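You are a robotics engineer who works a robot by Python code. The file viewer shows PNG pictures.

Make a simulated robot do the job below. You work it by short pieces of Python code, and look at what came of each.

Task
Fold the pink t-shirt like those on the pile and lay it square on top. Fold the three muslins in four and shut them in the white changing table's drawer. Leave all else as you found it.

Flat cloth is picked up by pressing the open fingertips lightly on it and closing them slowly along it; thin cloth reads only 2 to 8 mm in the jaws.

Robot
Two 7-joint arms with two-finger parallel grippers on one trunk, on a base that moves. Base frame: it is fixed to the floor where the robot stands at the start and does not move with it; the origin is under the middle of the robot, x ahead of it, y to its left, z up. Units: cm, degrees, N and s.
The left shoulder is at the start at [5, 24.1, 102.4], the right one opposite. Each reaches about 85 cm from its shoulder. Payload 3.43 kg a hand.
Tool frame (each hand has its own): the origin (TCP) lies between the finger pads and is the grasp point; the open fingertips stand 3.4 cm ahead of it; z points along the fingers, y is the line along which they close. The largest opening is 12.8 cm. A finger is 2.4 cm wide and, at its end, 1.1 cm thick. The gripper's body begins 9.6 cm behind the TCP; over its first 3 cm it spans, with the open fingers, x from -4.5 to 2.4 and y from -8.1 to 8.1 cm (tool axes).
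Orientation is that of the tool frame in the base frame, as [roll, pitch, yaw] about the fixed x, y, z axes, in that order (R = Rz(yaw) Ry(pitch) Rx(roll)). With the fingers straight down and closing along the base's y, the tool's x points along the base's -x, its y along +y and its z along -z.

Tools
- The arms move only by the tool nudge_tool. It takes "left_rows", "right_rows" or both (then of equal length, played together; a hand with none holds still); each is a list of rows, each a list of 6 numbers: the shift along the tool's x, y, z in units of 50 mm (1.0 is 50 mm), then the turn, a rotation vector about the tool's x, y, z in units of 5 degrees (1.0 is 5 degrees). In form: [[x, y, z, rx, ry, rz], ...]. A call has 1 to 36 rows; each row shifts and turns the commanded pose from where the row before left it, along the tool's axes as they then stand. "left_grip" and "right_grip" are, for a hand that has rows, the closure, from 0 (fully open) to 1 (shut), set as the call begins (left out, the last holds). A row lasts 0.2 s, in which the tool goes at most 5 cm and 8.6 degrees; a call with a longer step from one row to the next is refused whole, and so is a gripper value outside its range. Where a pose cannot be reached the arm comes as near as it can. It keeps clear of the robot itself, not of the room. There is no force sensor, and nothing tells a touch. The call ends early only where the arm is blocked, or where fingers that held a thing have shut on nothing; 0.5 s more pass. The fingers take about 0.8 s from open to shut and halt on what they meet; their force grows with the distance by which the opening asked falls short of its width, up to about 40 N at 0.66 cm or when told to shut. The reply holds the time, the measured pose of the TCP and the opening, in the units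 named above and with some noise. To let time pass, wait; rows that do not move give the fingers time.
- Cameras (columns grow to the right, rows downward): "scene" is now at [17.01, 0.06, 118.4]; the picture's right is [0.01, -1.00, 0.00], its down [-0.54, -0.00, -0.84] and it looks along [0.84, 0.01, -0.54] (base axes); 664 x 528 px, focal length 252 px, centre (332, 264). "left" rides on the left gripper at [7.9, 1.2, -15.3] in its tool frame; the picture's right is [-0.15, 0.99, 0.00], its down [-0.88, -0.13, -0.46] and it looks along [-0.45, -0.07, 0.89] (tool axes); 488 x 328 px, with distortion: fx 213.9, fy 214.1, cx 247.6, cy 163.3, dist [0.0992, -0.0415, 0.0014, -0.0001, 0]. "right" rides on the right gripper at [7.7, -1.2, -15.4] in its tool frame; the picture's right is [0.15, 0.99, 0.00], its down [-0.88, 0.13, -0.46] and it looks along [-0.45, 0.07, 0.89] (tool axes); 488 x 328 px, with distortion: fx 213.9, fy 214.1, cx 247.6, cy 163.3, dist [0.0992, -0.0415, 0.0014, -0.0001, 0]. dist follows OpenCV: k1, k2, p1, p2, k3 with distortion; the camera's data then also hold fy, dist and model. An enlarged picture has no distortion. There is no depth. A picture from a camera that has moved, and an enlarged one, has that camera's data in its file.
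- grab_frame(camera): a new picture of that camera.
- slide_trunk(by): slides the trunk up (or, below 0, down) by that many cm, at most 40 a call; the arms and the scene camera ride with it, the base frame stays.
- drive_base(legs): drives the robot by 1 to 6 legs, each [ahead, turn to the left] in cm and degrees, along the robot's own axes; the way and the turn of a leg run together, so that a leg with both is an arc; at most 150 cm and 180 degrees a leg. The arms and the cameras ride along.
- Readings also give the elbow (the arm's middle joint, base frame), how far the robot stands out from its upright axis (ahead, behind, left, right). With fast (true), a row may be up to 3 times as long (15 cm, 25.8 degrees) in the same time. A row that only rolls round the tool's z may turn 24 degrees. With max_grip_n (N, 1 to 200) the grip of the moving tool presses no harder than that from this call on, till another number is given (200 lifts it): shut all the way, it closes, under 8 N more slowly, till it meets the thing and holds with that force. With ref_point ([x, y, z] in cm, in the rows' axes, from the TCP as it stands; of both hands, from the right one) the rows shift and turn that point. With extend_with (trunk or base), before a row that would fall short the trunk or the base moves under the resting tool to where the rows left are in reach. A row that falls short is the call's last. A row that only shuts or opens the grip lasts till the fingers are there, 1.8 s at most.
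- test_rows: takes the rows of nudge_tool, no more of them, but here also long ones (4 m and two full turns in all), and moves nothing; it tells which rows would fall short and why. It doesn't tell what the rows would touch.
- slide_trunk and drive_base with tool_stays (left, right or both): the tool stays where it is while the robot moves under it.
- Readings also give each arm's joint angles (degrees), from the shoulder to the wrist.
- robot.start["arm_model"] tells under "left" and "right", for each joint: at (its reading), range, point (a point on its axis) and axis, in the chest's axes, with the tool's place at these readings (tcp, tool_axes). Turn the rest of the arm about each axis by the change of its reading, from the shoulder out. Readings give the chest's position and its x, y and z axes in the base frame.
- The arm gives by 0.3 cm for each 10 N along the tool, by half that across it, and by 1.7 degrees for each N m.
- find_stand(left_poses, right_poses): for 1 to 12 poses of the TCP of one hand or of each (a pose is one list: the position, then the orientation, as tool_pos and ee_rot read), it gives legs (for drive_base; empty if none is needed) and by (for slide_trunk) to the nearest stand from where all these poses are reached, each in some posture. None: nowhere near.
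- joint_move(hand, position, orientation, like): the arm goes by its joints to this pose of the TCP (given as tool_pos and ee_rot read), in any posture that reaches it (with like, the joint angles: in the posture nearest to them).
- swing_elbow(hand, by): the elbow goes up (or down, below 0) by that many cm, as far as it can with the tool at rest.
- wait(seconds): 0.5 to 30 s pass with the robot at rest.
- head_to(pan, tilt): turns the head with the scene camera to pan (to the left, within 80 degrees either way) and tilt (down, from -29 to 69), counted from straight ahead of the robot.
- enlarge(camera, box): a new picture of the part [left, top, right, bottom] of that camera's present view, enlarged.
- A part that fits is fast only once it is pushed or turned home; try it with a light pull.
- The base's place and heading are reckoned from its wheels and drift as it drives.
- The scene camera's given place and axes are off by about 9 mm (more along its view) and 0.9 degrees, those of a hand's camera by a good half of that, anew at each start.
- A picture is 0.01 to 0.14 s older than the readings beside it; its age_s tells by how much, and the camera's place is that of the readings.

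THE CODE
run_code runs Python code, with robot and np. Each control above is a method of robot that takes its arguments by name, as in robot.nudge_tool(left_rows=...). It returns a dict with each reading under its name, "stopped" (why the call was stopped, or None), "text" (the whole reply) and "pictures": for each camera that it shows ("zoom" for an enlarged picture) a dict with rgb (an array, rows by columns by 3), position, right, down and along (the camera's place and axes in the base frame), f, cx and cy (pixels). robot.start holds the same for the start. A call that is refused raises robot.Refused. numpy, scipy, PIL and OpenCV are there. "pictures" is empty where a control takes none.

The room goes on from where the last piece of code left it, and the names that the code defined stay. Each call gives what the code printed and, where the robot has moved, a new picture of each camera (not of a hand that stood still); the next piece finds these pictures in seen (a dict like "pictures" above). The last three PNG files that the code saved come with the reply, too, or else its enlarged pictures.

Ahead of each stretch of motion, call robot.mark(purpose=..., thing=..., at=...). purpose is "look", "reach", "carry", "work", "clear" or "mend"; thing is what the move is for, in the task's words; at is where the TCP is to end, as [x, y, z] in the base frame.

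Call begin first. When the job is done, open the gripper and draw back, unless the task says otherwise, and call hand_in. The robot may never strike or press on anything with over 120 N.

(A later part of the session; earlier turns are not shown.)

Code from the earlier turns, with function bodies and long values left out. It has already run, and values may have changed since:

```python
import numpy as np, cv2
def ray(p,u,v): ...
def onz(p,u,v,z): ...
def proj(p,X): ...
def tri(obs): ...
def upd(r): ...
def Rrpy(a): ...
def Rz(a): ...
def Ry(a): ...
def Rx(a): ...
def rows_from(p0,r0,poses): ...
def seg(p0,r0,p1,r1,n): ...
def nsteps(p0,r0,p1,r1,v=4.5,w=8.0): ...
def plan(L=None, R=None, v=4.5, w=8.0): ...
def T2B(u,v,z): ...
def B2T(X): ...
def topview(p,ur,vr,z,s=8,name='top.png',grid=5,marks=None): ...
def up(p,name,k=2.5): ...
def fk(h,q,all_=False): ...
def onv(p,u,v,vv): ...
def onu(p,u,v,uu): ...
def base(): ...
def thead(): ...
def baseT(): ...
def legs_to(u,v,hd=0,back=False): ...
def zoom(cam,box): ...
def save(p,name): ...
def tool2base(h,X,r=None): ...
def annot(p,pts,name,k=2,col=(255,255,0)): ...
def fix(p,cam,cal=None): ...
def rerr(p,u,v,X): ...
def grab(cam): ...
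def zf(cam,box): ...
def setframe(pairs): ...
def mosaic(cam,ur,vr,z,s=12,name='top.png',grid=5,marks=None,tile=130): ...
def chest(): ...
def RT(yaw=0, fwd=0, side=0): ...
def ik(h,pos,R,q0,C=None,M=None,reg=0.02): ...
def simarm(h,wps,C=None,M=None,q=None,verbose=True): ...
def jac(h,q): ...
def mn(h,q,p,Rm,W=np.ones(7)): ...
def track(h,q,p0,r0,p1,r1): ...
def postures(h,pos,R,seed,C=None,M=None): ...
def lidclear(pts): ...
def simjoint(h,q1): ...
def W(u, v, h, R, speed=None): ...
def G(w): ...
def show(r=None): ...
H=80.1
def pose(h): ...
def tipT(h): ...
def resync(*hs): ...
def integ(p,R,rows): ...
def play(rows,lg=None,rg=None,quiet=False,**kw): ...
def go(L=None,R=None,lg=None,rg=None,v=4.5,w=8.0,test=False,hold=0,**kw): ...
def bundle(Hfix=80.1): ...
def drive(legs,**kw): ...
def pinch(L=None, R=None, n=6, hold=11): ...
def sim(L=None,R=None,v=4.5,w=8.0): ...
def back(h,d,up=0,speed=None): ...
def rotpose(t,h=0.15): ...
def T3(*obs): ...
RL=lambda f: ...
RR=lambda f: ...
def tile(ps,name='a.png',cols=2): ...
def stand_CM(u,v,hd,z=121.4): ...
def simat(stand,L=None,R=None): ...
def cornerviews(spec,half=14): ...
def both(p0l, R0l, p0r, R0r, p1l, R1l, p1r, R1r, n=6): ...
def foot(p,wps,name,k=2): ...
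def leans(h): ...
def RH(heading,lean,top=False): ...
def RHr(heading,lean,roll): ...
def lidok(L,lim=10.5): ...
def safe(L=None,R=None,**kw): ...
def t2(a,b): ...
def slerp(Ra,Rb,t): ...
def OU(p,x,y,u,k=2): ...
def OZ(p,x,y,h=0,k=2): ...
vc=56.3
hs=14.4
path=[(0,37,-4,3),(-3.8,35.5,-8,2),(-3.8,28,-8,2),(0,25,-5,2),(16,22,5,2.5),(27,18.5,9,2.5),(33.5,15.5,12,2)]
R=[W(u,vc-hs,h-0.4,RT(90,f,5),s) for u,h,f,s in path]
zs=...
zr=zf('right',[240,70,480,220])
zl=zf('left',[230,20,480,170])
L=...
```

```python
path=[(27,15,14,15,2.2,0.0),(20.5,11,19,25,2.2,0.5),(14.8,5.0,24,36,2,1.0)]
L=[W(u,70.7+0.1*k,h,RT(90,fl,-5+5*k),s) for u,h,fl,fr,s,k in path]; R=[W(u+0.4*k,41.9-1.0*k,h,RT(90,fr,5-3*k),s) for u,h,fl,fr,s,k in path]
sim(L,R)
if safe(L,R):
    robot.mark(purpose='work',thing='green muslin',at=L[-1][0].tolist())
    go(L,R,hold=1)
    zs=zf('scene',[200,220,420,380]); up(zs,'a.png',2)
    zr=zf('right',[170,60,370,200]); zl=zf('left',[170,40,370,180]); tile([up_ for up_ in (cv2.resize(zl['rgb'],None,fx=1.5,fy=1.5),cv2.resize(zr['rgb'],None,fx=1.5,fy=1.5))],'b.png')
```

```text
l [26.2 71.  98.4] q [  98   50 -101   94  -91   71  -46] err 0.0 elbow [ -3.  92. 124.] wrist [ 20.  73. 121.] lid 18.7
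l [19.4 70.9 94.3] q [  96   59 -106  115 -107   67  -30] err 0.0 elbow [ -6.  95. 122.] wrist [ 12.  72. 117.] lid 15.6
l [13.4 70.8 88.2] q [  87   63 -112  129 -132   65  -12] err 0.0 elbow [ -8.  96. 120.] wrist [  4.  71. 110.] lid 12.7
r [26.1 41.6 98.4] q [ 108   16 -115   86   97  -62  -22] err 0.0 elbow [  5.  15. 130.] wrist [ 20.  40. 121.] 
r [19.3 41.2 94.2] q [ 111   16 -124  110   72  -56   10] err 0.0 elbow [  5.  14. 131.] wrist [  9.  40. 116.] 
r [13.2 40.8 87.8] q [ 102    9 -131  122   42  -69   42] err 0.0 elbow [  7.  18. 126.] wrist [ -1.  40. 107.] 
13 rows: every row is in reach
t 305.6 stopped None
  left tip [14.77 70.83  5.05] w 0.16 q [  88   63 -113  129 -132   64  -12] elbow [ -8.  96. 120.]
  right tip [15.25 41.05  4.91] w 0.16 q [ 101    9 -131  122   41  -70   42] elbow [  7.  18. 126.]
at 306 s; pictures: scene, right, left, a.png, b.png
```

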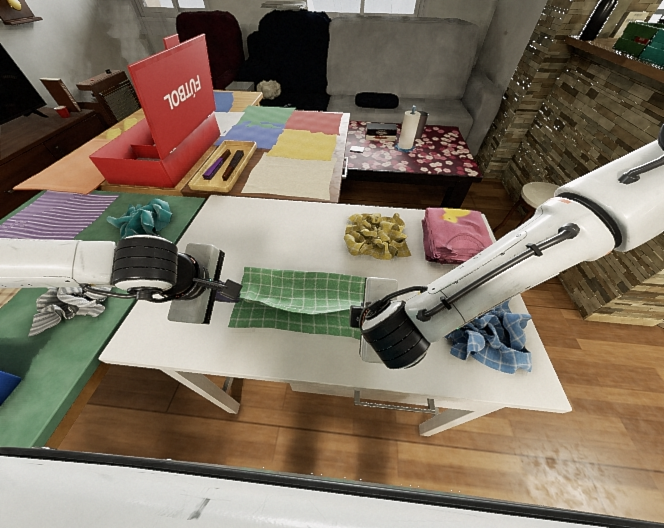

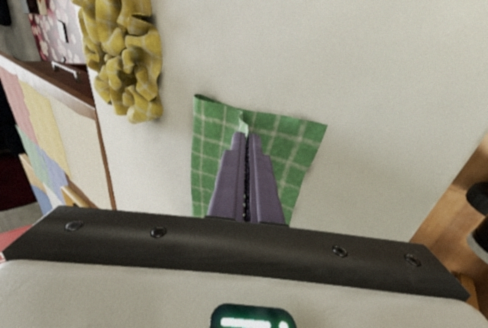

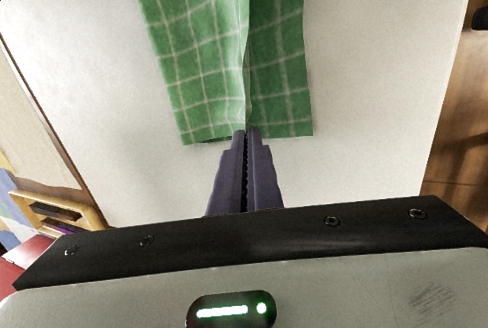

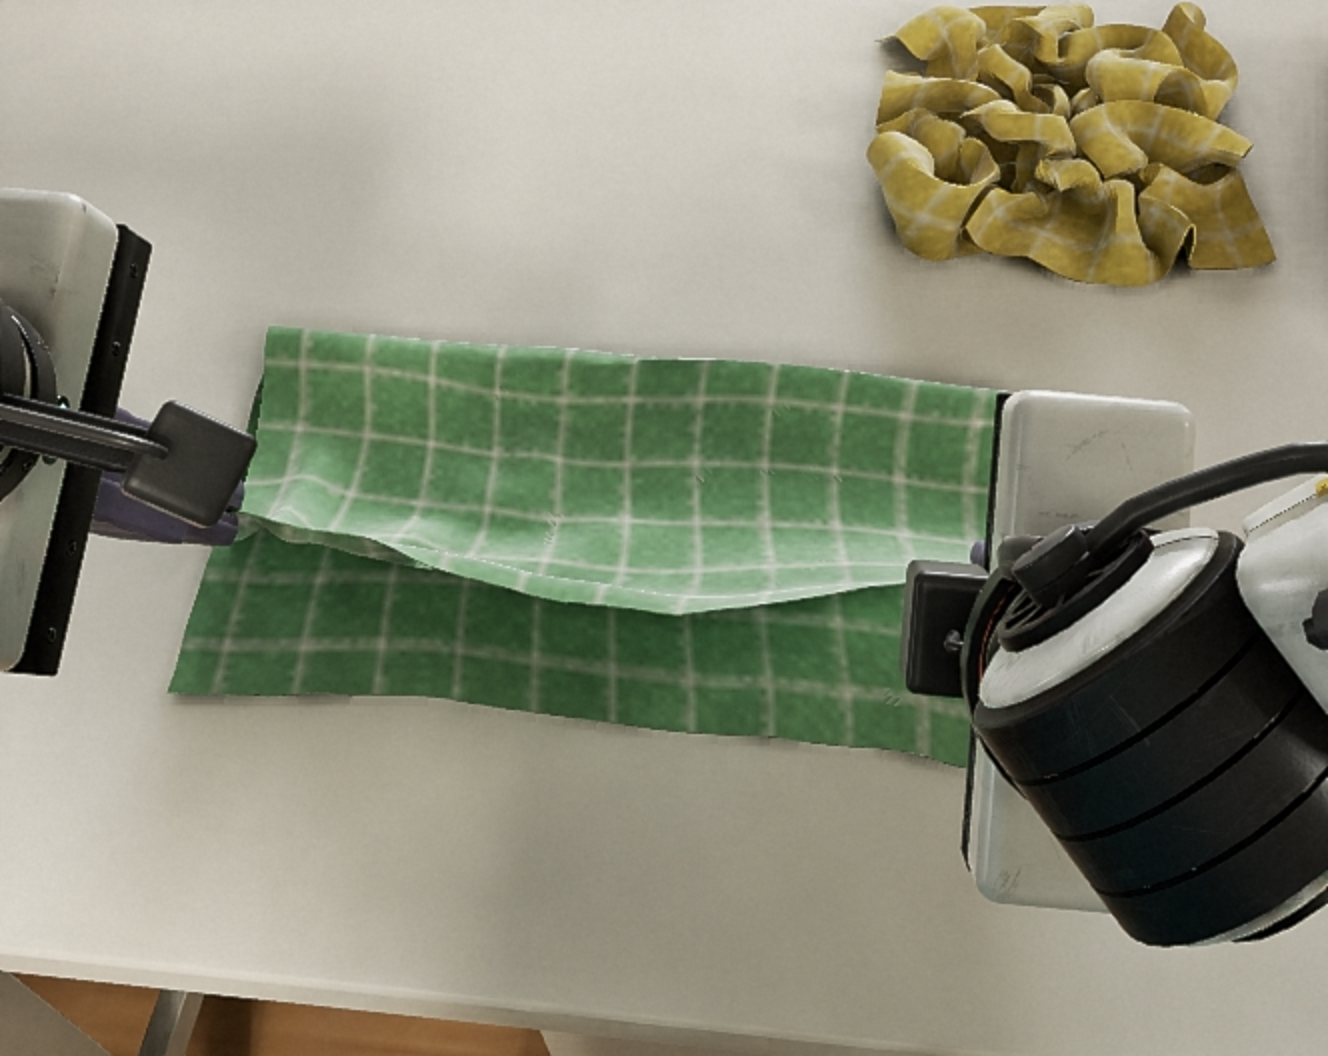

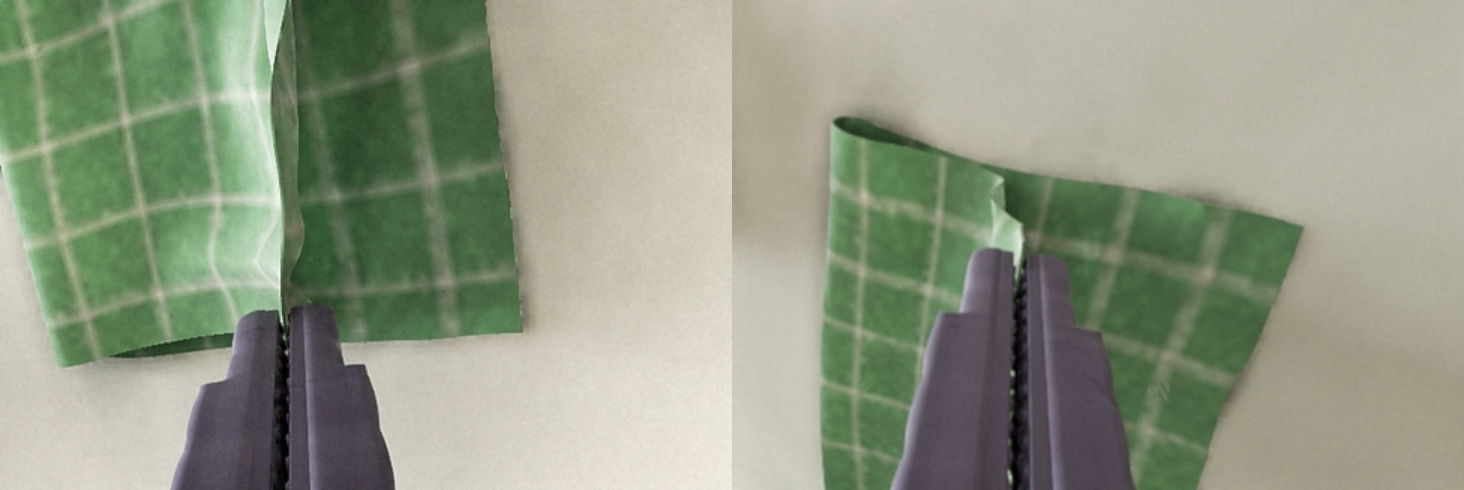

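```python
for t,h in [((168,692),0.2),((540,716),0.1),((960,768),0.1),((270,328),1.0),((640,357),1.0),((985,390),1.0),((303,365),1.2),((297,428),1.0),((290,482),1.5),((633,400),1.2),((630,462),.6),((627,521),.6),((905,413),1.1),((903,478),0.6),((900,532),.8)]: print(t,OZ(zs,*t,h))
for t,h in [((1303-732,227),0.1),((834-732,122),0.7)]: print('r',OZ(zr,*t,h,1.5))
for t,h in [((522,332),0.1),((62,367),0.8)]: print('l',OZ(zl,*t,h,1.5))
```

```text
(168, 692) [ 9.5 72.1]
(540, 716) [10.1 58. ]
(960, 768) [ 9.7 42.1]
(270, 328) [26.6 73.5]
(640, 357) [26.8 56.8]
(985, 390) [26.6 41.6]
(303, 365) [24.6 71.3]
(297, 428) [21.4 70.7]
(290, 482) [18.4 69.9]
(633, 400) [24.3 56.7]
(630, 462) [21.5 56.4]
(627, 521) [18.6 56.1]
(905, 413) [24.9 45. ]
(903, 478) [21.9 44.9]
(900, 532) [19.1 44.9]
r [ 9.8 38.5]
r [26.9 39.9]
l [ 9.7 72.1]
l [26.9 73.6]
at 306 s; pictures: none, as the robot has not moved
```

```python
L=[W(11.8,70.9,1.2,RT(90,25,0),1.5)]; R=[W(12.3,40.8,1.4,RT(90,40,2),1.5)]
robot.mark(purpose='work',thing='green muslin',at=L[-1][0].tolist())
go(L,R)
robot.mark(purpose='clear',thing='green muslin',at=T2B(8,68,H+9).tolist())
L=[W(11.6,70.9,1.5,RT(90,25,0),0.15),W(9.3,70.9,3.2,RT(90,25,0),1.0),W(9.0,69,8,RT(90,15,0),2.5)]
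R=[W(12.1,40.8,1.8,RT(90,40,2),0.15),W(9.3,40.8,3.5,RT(90,40,2),1.0),W(9.0,38,8,RT(85,22,2),2.5)]
sim(L,R)
go(L,R,lg=G(1.7),rg=G(1.7),max_grip_n=200)
zs=zf('scene',[200,220,420,380]); up(zs,'a.png',2)
zr=zf('right',[150,20,370,180]); zl=zf('left',[130,0,350,160]); tile([up_ for up_ in (cv2.resize(zl['rgb'],None,fx=1.5,fy=1.5),cv2.resize(zr['rgb'],None,fx=1.5,fy=1.5))],'b.png')
```

```text
t 307.1 stopped None
  left tip [11.76 70.94  1.26] w 0.16 q [  82   64 -118  131 -144   63   -5] elbow [ -9.  97. 118.]
  right tip [12.35 41.    1.3 ] w 0.16 q [  89    8 -132  123   29  -81   47] elbow [  7.  19. 120.]
l [10.2 70.9 84.7] q [  82   64 -117  132 -144   63   -5] err 0.0 elbow [ -9.  97. 118.] wrist [  0.  71. 106.] lid 11.4
l [ 7.9 70.9 86.4] q [  84   67 -118  138 -144   66   -4] err 0.0 elbow [-11.  98. 119.] wrist [ -2.  71. 108.] lid 11.2
l [ 8.1 69.  91.4] q [  94   63 -111  135 -116   73  -13] err 0.0 elbow [ -8.  96. 122.] wrist [  2.  69. 114.] lid 12.2
r [ 9.9 40.7 84.5] q [  90    8 -132  124   30  -82   46] err 0.0 elbow [  7.  19. 120.] wrist [ -5.  40. 103.] 
r [ 7.1 40.7 86.2] q [  90    7 -130  130   31  -88   49] err 0.0 elbow [  7.  19. 120.] wrist [ -8.  40. 104.] 
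r [ 7.7 37.9 91.3] q [ 103   23 -120  131   59  -70   31] err 0.0 elbow [  5.  11. 127.] wrist [ -1.  37. 113.] 
t 309.7 stopped None
  left tip [ 8.96 69.01  8.06] w 1.68 q [  93   63 -110  136 -117   74  -13] elbow [ -8.  96. 121.]
  right tip [ 9.08 38.29  7.97] w 1.68 q [ 102   23 -119  131   59  -70   31] elbow [  5.  11. 126.]
at 310 s; pictures: scene, right, left, a.png, b.png
```

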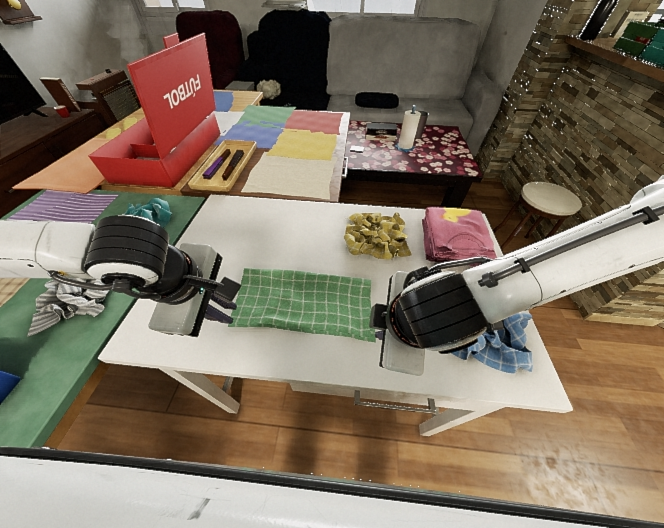

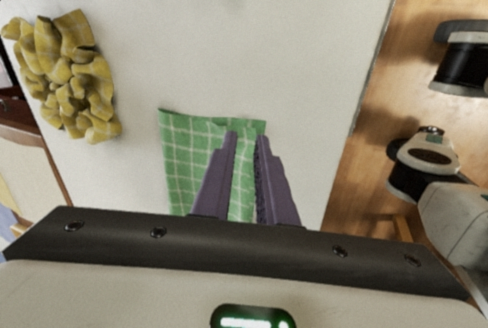

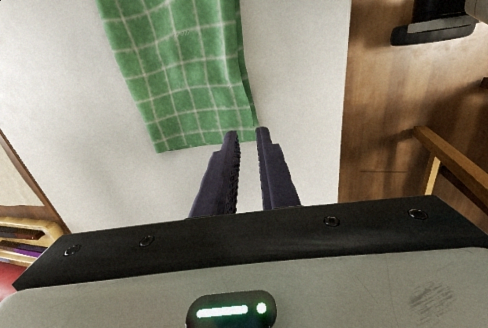

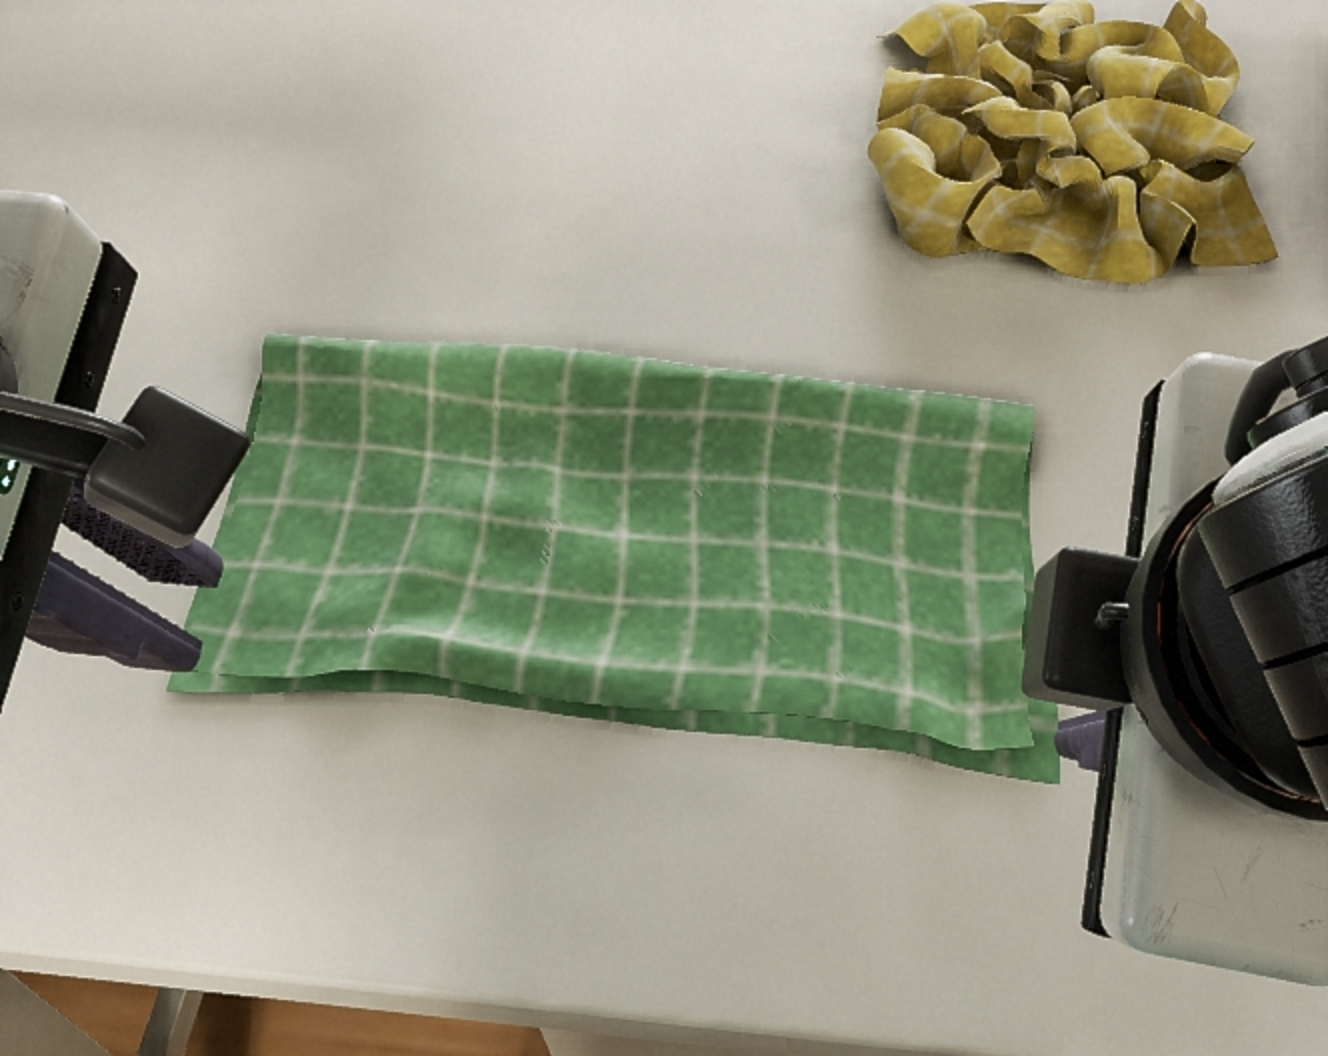

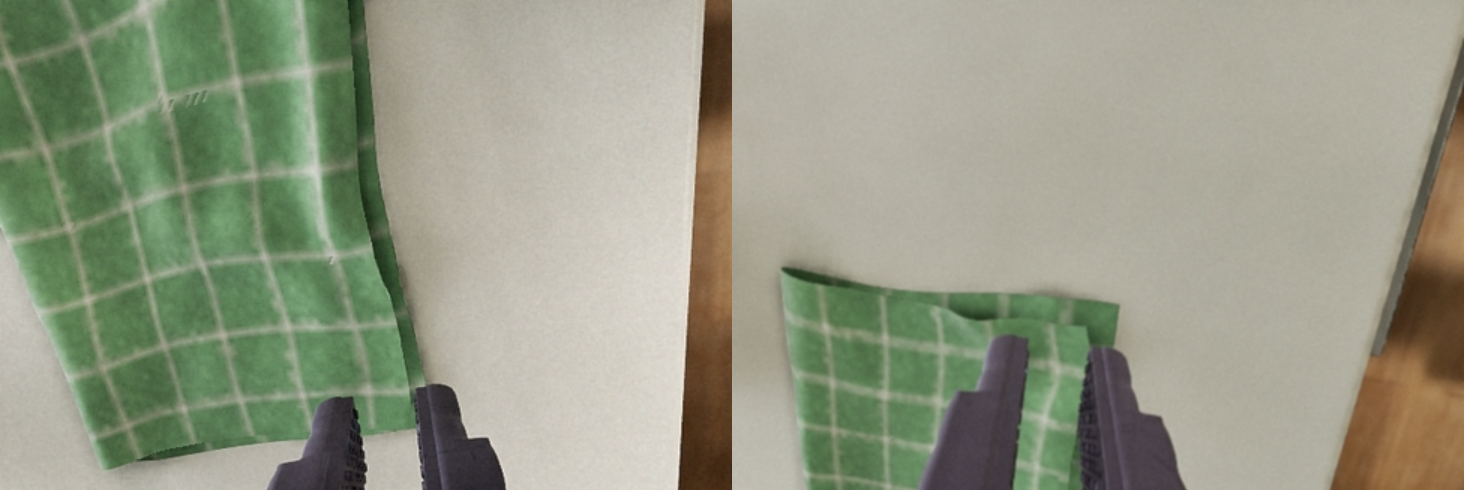

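```python
for t,h in [((637,358),1),((708,368),1),((628,474),.3),((697,479),.3),((598,702),.3),((676,710),.3),((612,722),0.1),((692,730),.1),((263,336),1),((1033,406),1),((1059,783),.1),((1030,745),.3),((167,691),.1),((560,467),.3),((520,692),.3)]: print(t,OZ(zs,*t,h))
vm=56
L3=[W(17,64,9,RT(135,5,0)),W(24.7,vm,4,RT(180,-6.5,0)),W(24.7,vm,0,RT(180,-6.5,0)),W(24,vm,12,RT(180,-6.5,0)),W(14,vm+6,19.5,RT(225,-4,-5)),W(-3,vm+2+6,19,RT(270,-8,-7)),W(-3,vm+2+6,13,RT(270,-8,-7)),W(10,vm+3+6,8,RT(270,-15,-7)),W(19,vm+4+6,1.5,RT(270,-35,-7))]
R3=[W(9,48,9,RT(45,10,0)),W(12.7,vm,4,RT(0,6.5,0)),W(12.7,vm,0,RT(0,6.5,0)),W(12,vm,12,RT(0,6.5,0)),W(5.5,vm-2.5,19.5,RT(45,4,5)),W(-3,vm+2-6,19,RT(90,-8,7)),W(-3,vm+2-6,13,RT(90,-8,7)),W(10,vm+3-6,8,RT(90,-15,7)),W(19,vm+4-6,1.5,RT(90,-35,7))]
sim(L3,R3)
for k in range(2,10): go(L3[:k],R3[:k],test=True,v=12,w=20)
```

```text
(637, 358) [26.5 56.9]
(708, 368) [26.3 53.8]
(628, 474) [20.9 56.4]
(697, 479) [21.  53.5]
(598, 702) [10.7 55.8]
(676, 710) [10.7 52.9]
(612, 722) [10.  55.2]
(692, 730) [10.  52.2]
(263, 336) [26.  73.6]
(1033, 406) [25.8 39.6]
(1059, 783) [ 9.4 38.5]
(1030, 745) [10.6 39.6]
(167, 691) [ 9.5 72.1]
(560, 467) [21.  59.3]
(520, 692) [10.8 58.8]
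l [16.7 64.  92.5] q [  91   44 -101  107  -97   78   20] err 0.0 elbow [ -0.  90. 121.] wrist [ 15.  64. 116.] lid 14.4
l [25.1 56.  87.5] q [ 83  15 -99  62 -86  82  46] err 0.0 elbow [  6.  76. 117.] wrist [ 28.  56. 111.] lid 20.4
l [25.1 56.  83.5] q [  79   14 -100   58  -88   79   44] err 0.0 elbow [  6.  75. 115.] wrist [ 28.  56. 107.] lid 31.0
l [24.4 56.  95.5] q [ 91  18 -96  68 -82  90  49] err 0.0 elbow [  6.  77. 121.] wrist [ 27.  56. 119.] lid 30.7
l [ 14.2  62.3 103. ] q [100  43 -93 104 -76  90 106] err 0.0 elbow [ -0.  90. 125.] wrist [ 16.  64. 126.] lid 21.7
l [ -2.5  64.4 102.4] q [104  62 -94 139 -70  85 167] err 0.0 elbow [ -8.  96. 125.] wrist [  1.  67. 126.] lid 17.4
l [-2.5 64.4 96.4] q [  97   62 -101  140  -82   79  167] err 0.0 elbow [ -8.  96. 123.] wrist [  1.  67. 120.] lid 15.3
l [10.9 65.4 91.4] q [  90   47 -103  102  -76   81  143] err 0.0 elbow [ -2.  91. 121.] wrist [ 17.  68. 114.] lid 15.3
l [20.9 66.4 84.4] q [  75    8 -104   17  -66  105  101] err 0.0 elbow [  6.  72. 113.] wrist [ 34.  69. 104.] lid 18.6
r [ 8.4 48.  92.4] q [  96    8 -105  108   81  -76   57] err 0.0 elbow [  7.  19. 124.] wrist [  4.  48. 116.] 
r [12.3 56.  87.5] q [  86   -7 -104   80   81  -76   90] err 0.0 elbow [  7.  27. 118.] wrist [ 10.  56. 111.] 
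r [12.3 56.  83.5] q [  82   -8 -107   77   79  -72   89] err 0.0 elbow [  6.  28. 116.] wrist [ 10.  56. 107.] 
r [11.6 56.  95.5] q [ 93  -5 -98  85  88 -83  91] err 0.0 elbow [  7.  26. 123.] wrist [  9.  56. 119.] 
r [  5.3  53.2 103. ] q [ 99   4 -88 104  95 -86  55] err 0.0 elbow [  7.  21. 126.] wrist [  4.  51. 126.] 
r [ -2.5  51.6 102.4] q [ 93   7 -84 113 101 -86  17] err 0.0 elbow [  7.  19. 123.] wrist [  1.  49. 126.] 
r [-2.5 51.6 96.4] q [ 88   8 -91 114  93 -81  16] err 0.0 elbow [  7.  19. 120.] wrist [  1.  49. 120.] 
r [10.9 52.6 91.4] q [ 82   4 -92  77  99 -83 -16] err 0.0 elbow [  7.  21. 116.] wrist [ 17.  50. 114.] 
r [20.9 53.6 84.4] q [  82  -16 -127   26  146  -90  -54] err 6.6 elbow [  5.  31. 116.] wrist [ 28.  48. 106.] 
6 rows: every row is in reach
7 rows: every row is in reach
9 rows: every row is in reach
12 rows: every row is in reach
15 rows: every row is in reach
16 rows: every row is in reach
18 rows: every row is in reach
20 rows: right hand would fall short: row 20 (row 20: the arm is stretched; short by 4.9 cm and 8.0 degrees; no clear posture reaches the last pose from here; it does with the base 10.0 cm ahead and 0.0 to the left and the trunk moved by -15.0; it does with the tool turned by [10.0, -24.0, -14.0] degrees about the base axes; with extend_with the robot looks for a place from which the rows are in reach)
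at 310 s; pictures: scene
```

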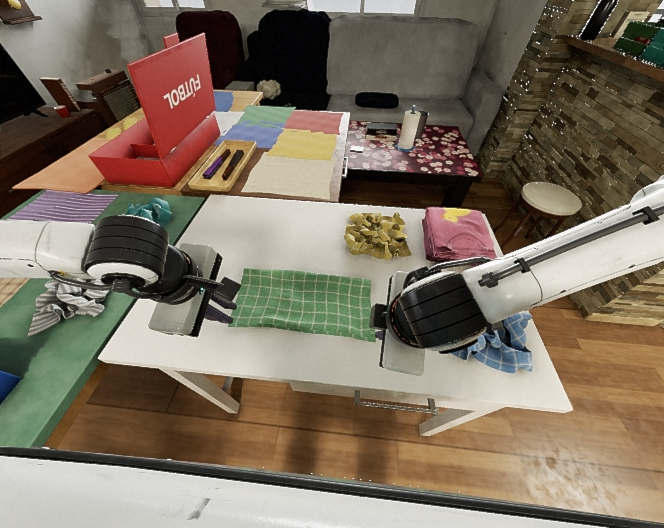

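```python
RLp=RT(182,-6.5,0); RRp=RT(2,6.5,0)
L3=[W(17,64,9,RT(135,5,0),3.5),W(24.6,56.5,2.5,RLp,3)]
R3=[W(9,47,9,RT(45,12,0),3.5),W(12.6,55.7,2.5,RRp,3)]
if safe(L3,R3):
    robot.mark(purpose='reach',thing='green muslin',at=L3[-1][0].tolist())
    go(L3,R3,lg=G(5),rg=G(5),max_grip_n=200)
    zl=zf('left',[150,60,350,200]); zr=zf('right',[150,60,350,200])
    a=foot(zl,[(W(24.6,56.5,0.2,RLp),5)],None,1.5); b=foot(zr,[(W(12.6,55.7,0.2,RRp),5)],None,1.5); tile([a,b],'a.png')
```

```text
13 rows: every row is in reach
t 313.4 stopped None
  left tip [24.65 56.55  2.56] w 4.96 q [  83   16 -100   62  -85   81   47] elbow [  6.  76. 117.]
  right tip [12.72 55.91  2.44] w 4.96 q [  84   -6 -104   80   79  -76   88] elbow [  7.  27. 117.]
at 313 s; pictures: scene, right, left, a.png
```

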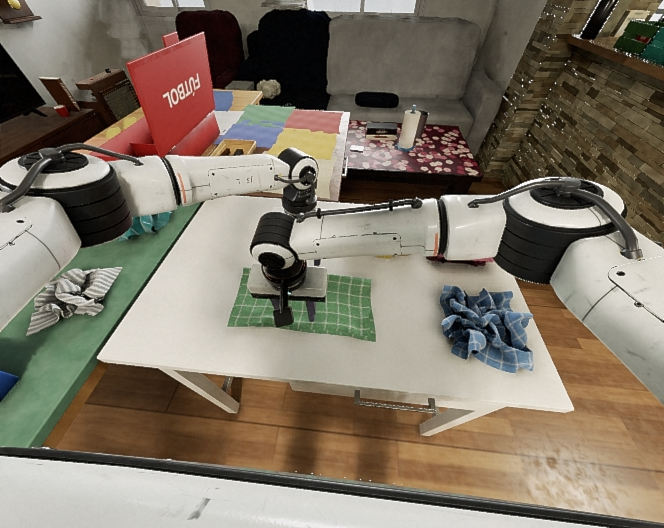

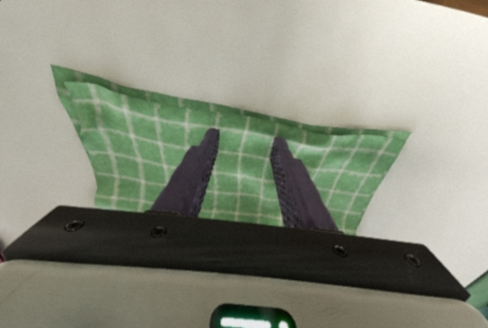

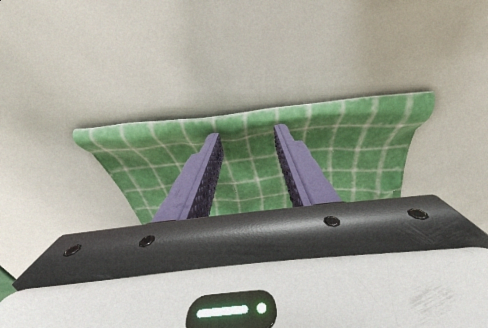

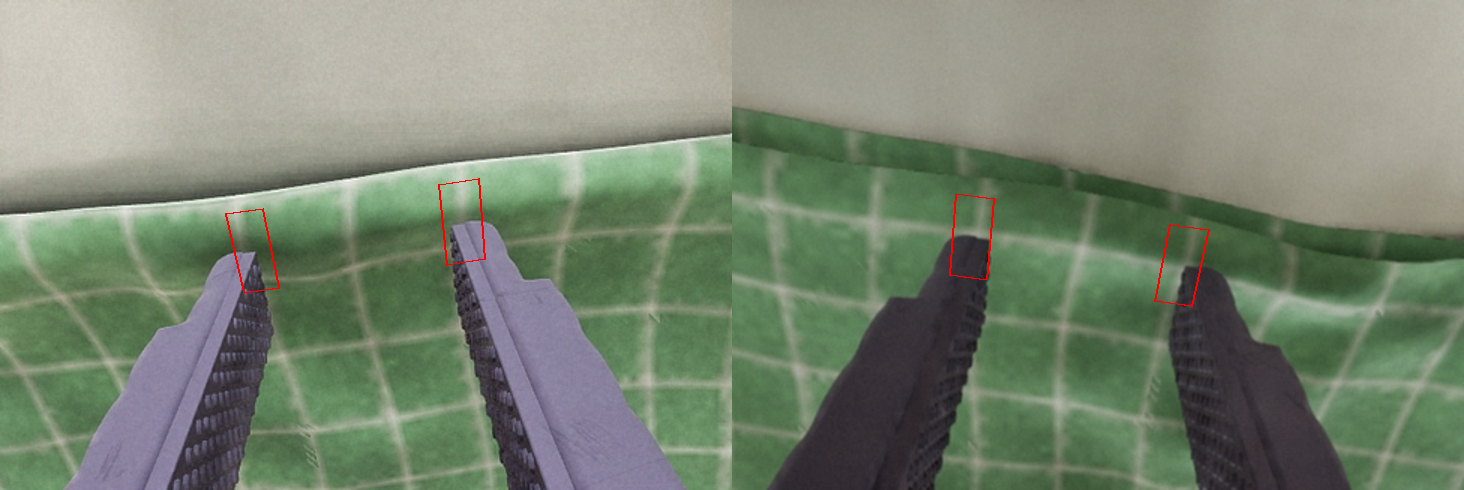

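```python
L=[W(24.5,56.5,0.6,RLp,1.5),W(24.5,56.5,0.0,RLp,0.3)]; R=[W(12.7,55.6,0.6,RRp,1.5),W(12.7,55.6,0.0,RRp,0.3)]
robot.mark(purpose='reach',thing='green muslin',at=L[-1][0].tolist())
go(L,R)
zl=zf('left',[170,80,330,200]); zr=zf('right',[170,80,330,200]); tile([zl,zr],'a.png')
```

```text
t 314.7 stopped None
  left tip [24.48 56.57  0.19] w 4.96 q [  80   15 -101   59  -87   78   46] elbow [  6.  76. 116.]
  right tip [12.79 55.87  0.2 ] w 4.96 q [  80   -7 -106   77   77  -73   87] elbow [  6.  27. 116.]
at 315 s; pictures: scene, right, left, a.png
```

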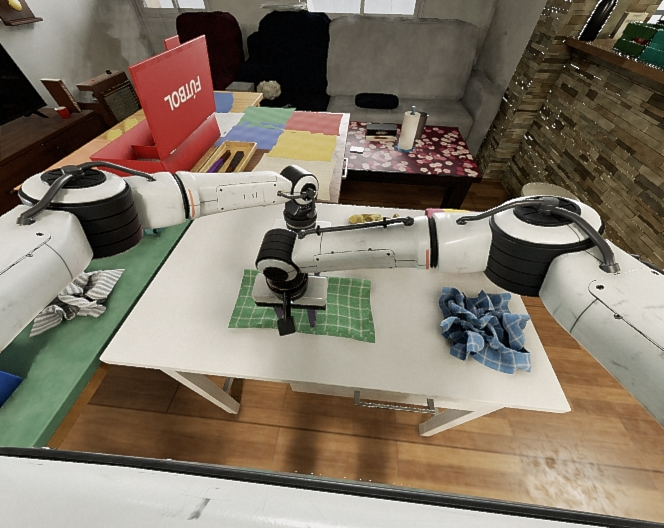

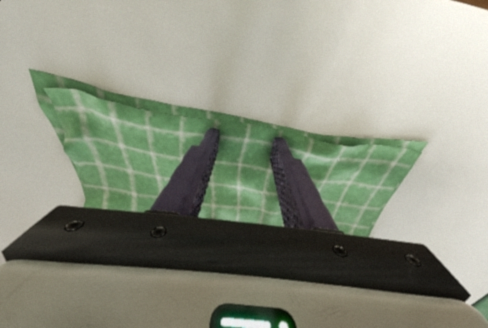

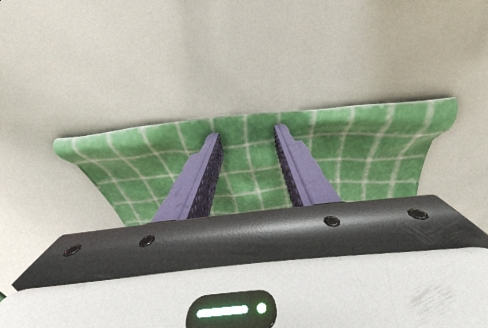

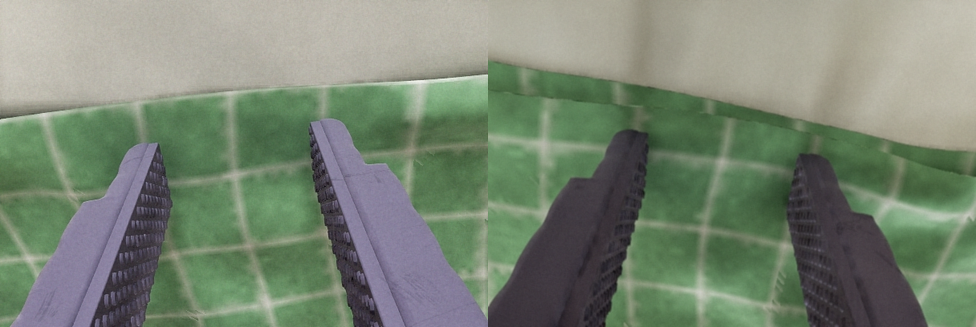

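```python
pinch(True,True,n=12,hold=13)
zl=zf('left',[170,80,330,200]); zr=zf('right',[170,80,330,200]); tile([zl,zr],'a.png')
```

```text
t 320.6 stopped None
  left tip [24.45 56.56  0.18] w 0.2 q [  80   15 -101   60  -87   78   46] elbow [  6.  76. 116.]
  right tip [12.82 55.85  0.2 ] w 0.24 q [  80   -7 -106   77   76  -73   87] elbow [  6.  27. 116.]
at 321 s; pictures: scene, right, left, a.png
```

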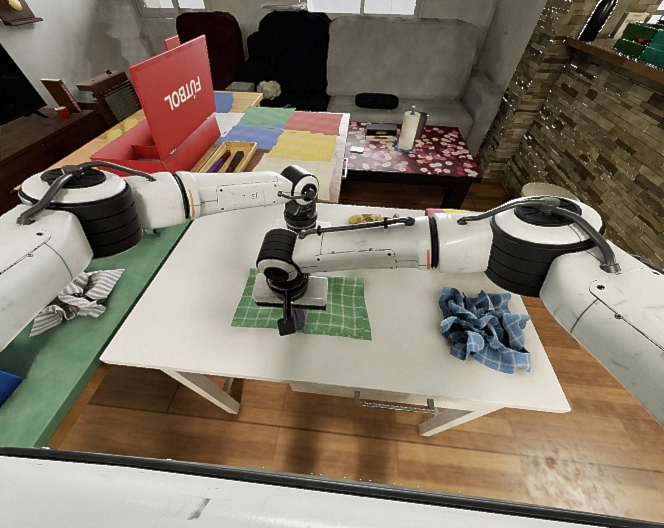

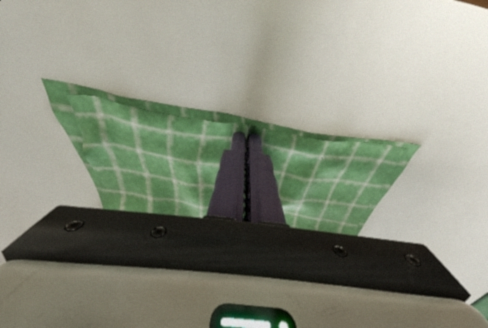

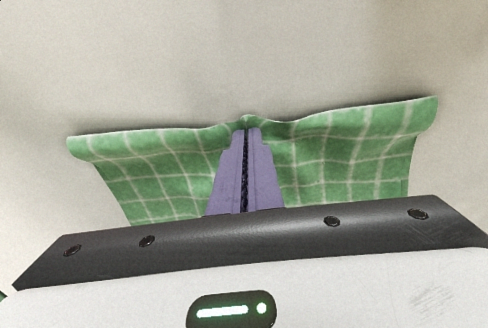

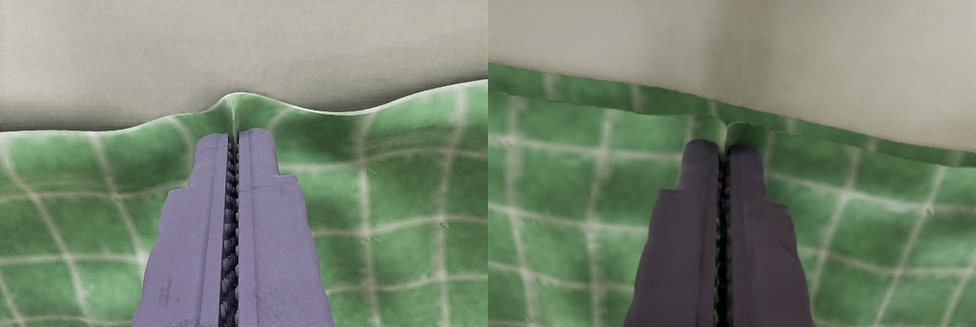

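```python
L=[W(24.5,56.5,3,RLp,1.0)]; R=[W(12.7,55.6,3,RRp,1.0)]
robot.mark(purpose='work',thing='green muslin',at=L[-1][0].tolist())
go(L,R,lg=1,rg=1,max_grip_n=25)
zl=zf('left',[150,70,350,200]); zr=zf('right',[150,70,350,200]); up(zl,'a.png',2); up(zr,'b.png',2); zs=zf('scene',[220,255,390,355]); up(zs,'c.png',2)
```

```text
t 321.8 stopped None
  left tip [24.47 56.57  3.15] w 0.2 q [  83   16 -100   63  -86   80   48] elbow [  6.  76. 117.]
  right tip [12.82 55.86  3.  ] w 0.2 q [  83   -6 -103   80   78  -76   87] elbow [  7.  27. 117.]
at 322 s; pictures: scene, right, left, a.png, b.png, c.png
```

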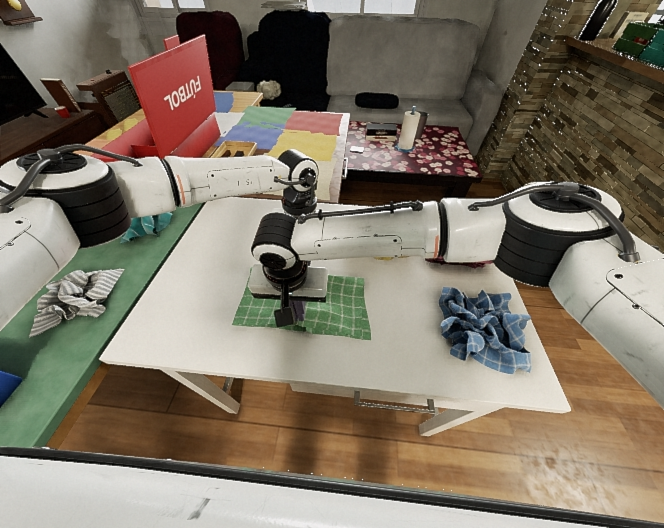

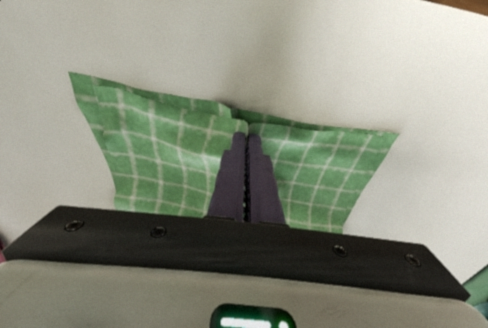

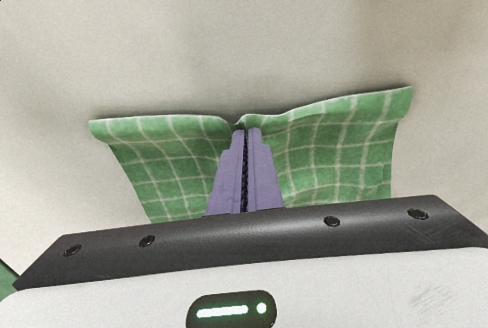

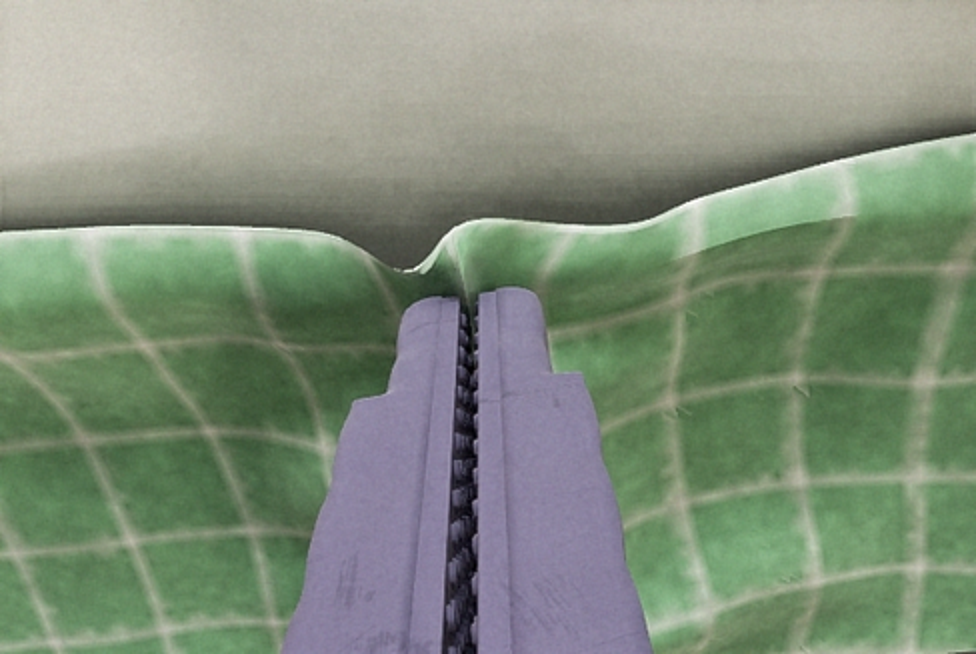

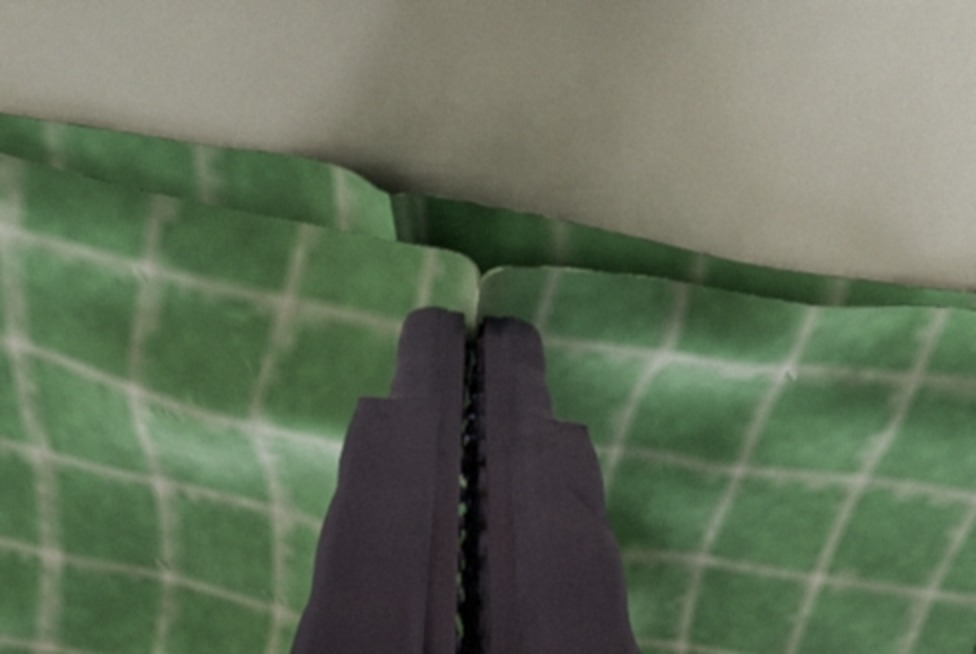

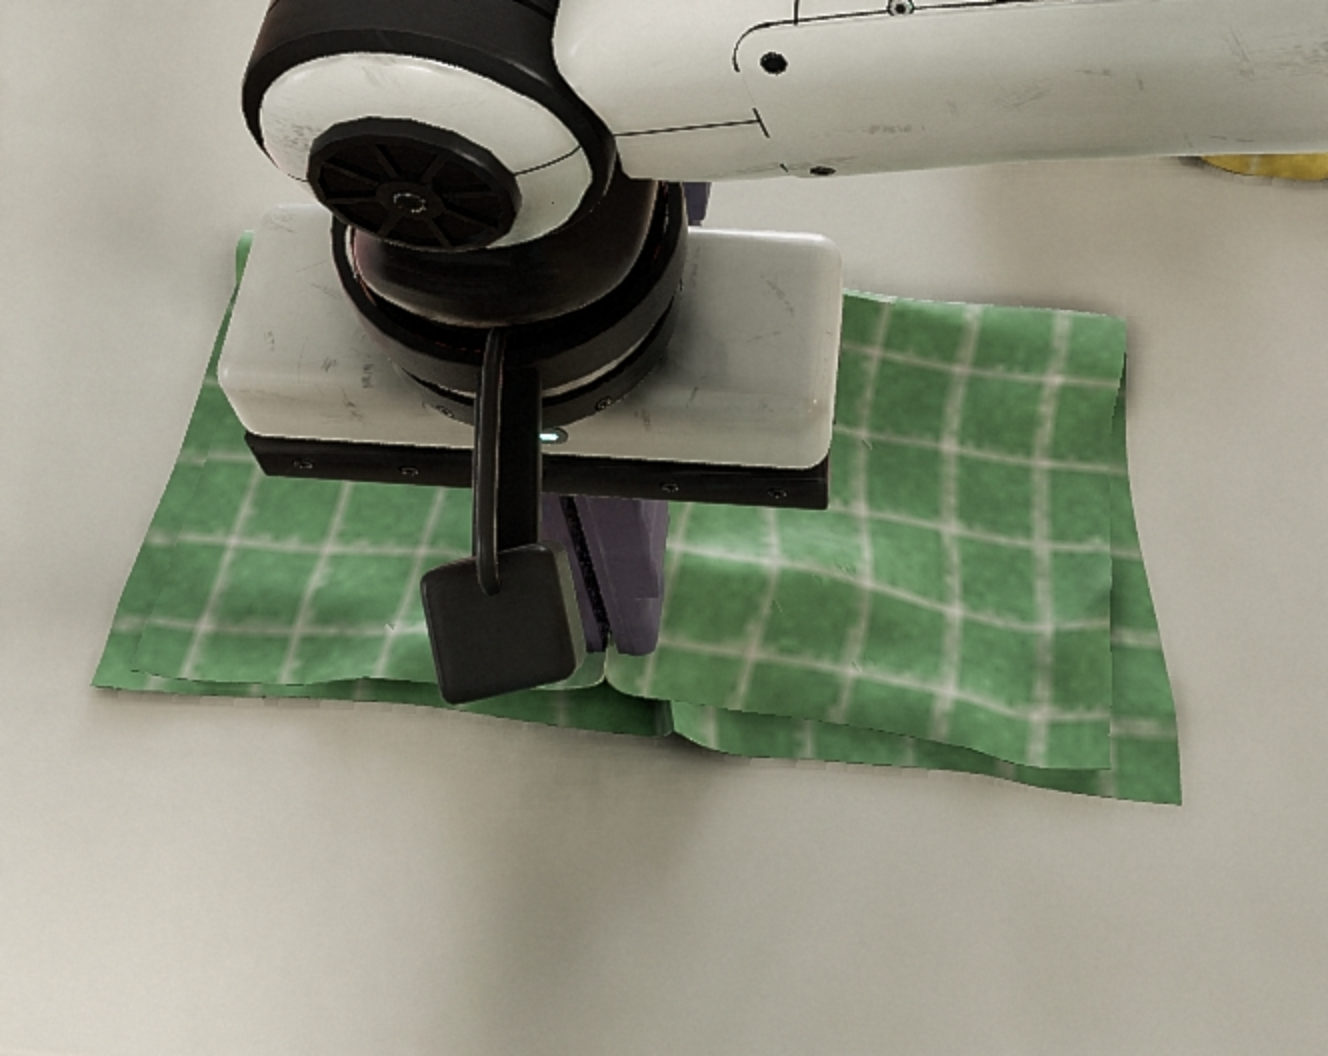

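```python
robot.mark(purpose='mend',thing='green muslin',at=W(24.5,56.5,0.1,RLp)[0].tolist())
go([W(24.5,56.5,0.1,RLp,1.2)],[W(12.7,55.6,0.1,RRp,1.2)])
play({'left':[[0.]*6]*2,'right':[[0.]*6]*2},lg=G(4.2),rg=G(4.2),max_grip_n=200)
go([W(24.5,56.5,1.5,RLp,1.5)],[W(12.7,55.6,1.5,RRp,1.5)])
play({'left':[[0.]*6]*2,'right':[[0.]*6]*2},lg=G(9),rg=G(9))
zl=zf('left',[50,50,450,230]); zr=zf('right',[20,50,440,230]); up(zl,'a.png',2); up(zr,'b.png',2); zs=zf('scene',[220,255,390,355]); up(zs,'c.png',2)
```

```text
t 323.0 stopped None
  left tip [24.51 56.58  0.24] w 0.2 q [  80   15 -101   60  -87   78   46] elbow [  6.  76. 116.]
  right tip [12.84 55.86  0.22] w 0.2 q [  81   -7 -106   77   77  -73   87] elbow [  6.  27. 116.]
t 324.0 stopped None
  left tip [24.48 56.6   0.2 ] w 4.16 q [  80   15 -101   59  -87   78   46] elbow [  6.  76. 116.]
  right tip [12.84 55.95  0.21] w 4.16 q [  81   -7 -106   77   77  -73   87] elbow [  6.  27. 116.]
t 325.4 stopped None
  left tip [24.41 56.57  1.55] w 4.2 q [  81   15 -100   61  -86   79   47] elbow [  6.  76. 116.]
  right tip [12.8  55.8   1.41] w 4.2 q [  82   -7 -105   79   78  -74   87] elbow [  6.  27. 116.]
t 326.6 stopped None
  left tip [24.43 56.56  1.56] w 9.04 q [  81   15 -100   60  -86   79   46] elbow [  6.  76. 116.]
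  right tip [12.8  55.8   1.41] w 9.04 q [  82   -7 -105   79   78  -74   87] elbow [  6.  27. 116.]
at 327 s; pictures: scene, right, left, a.png, b.png, c.png
```

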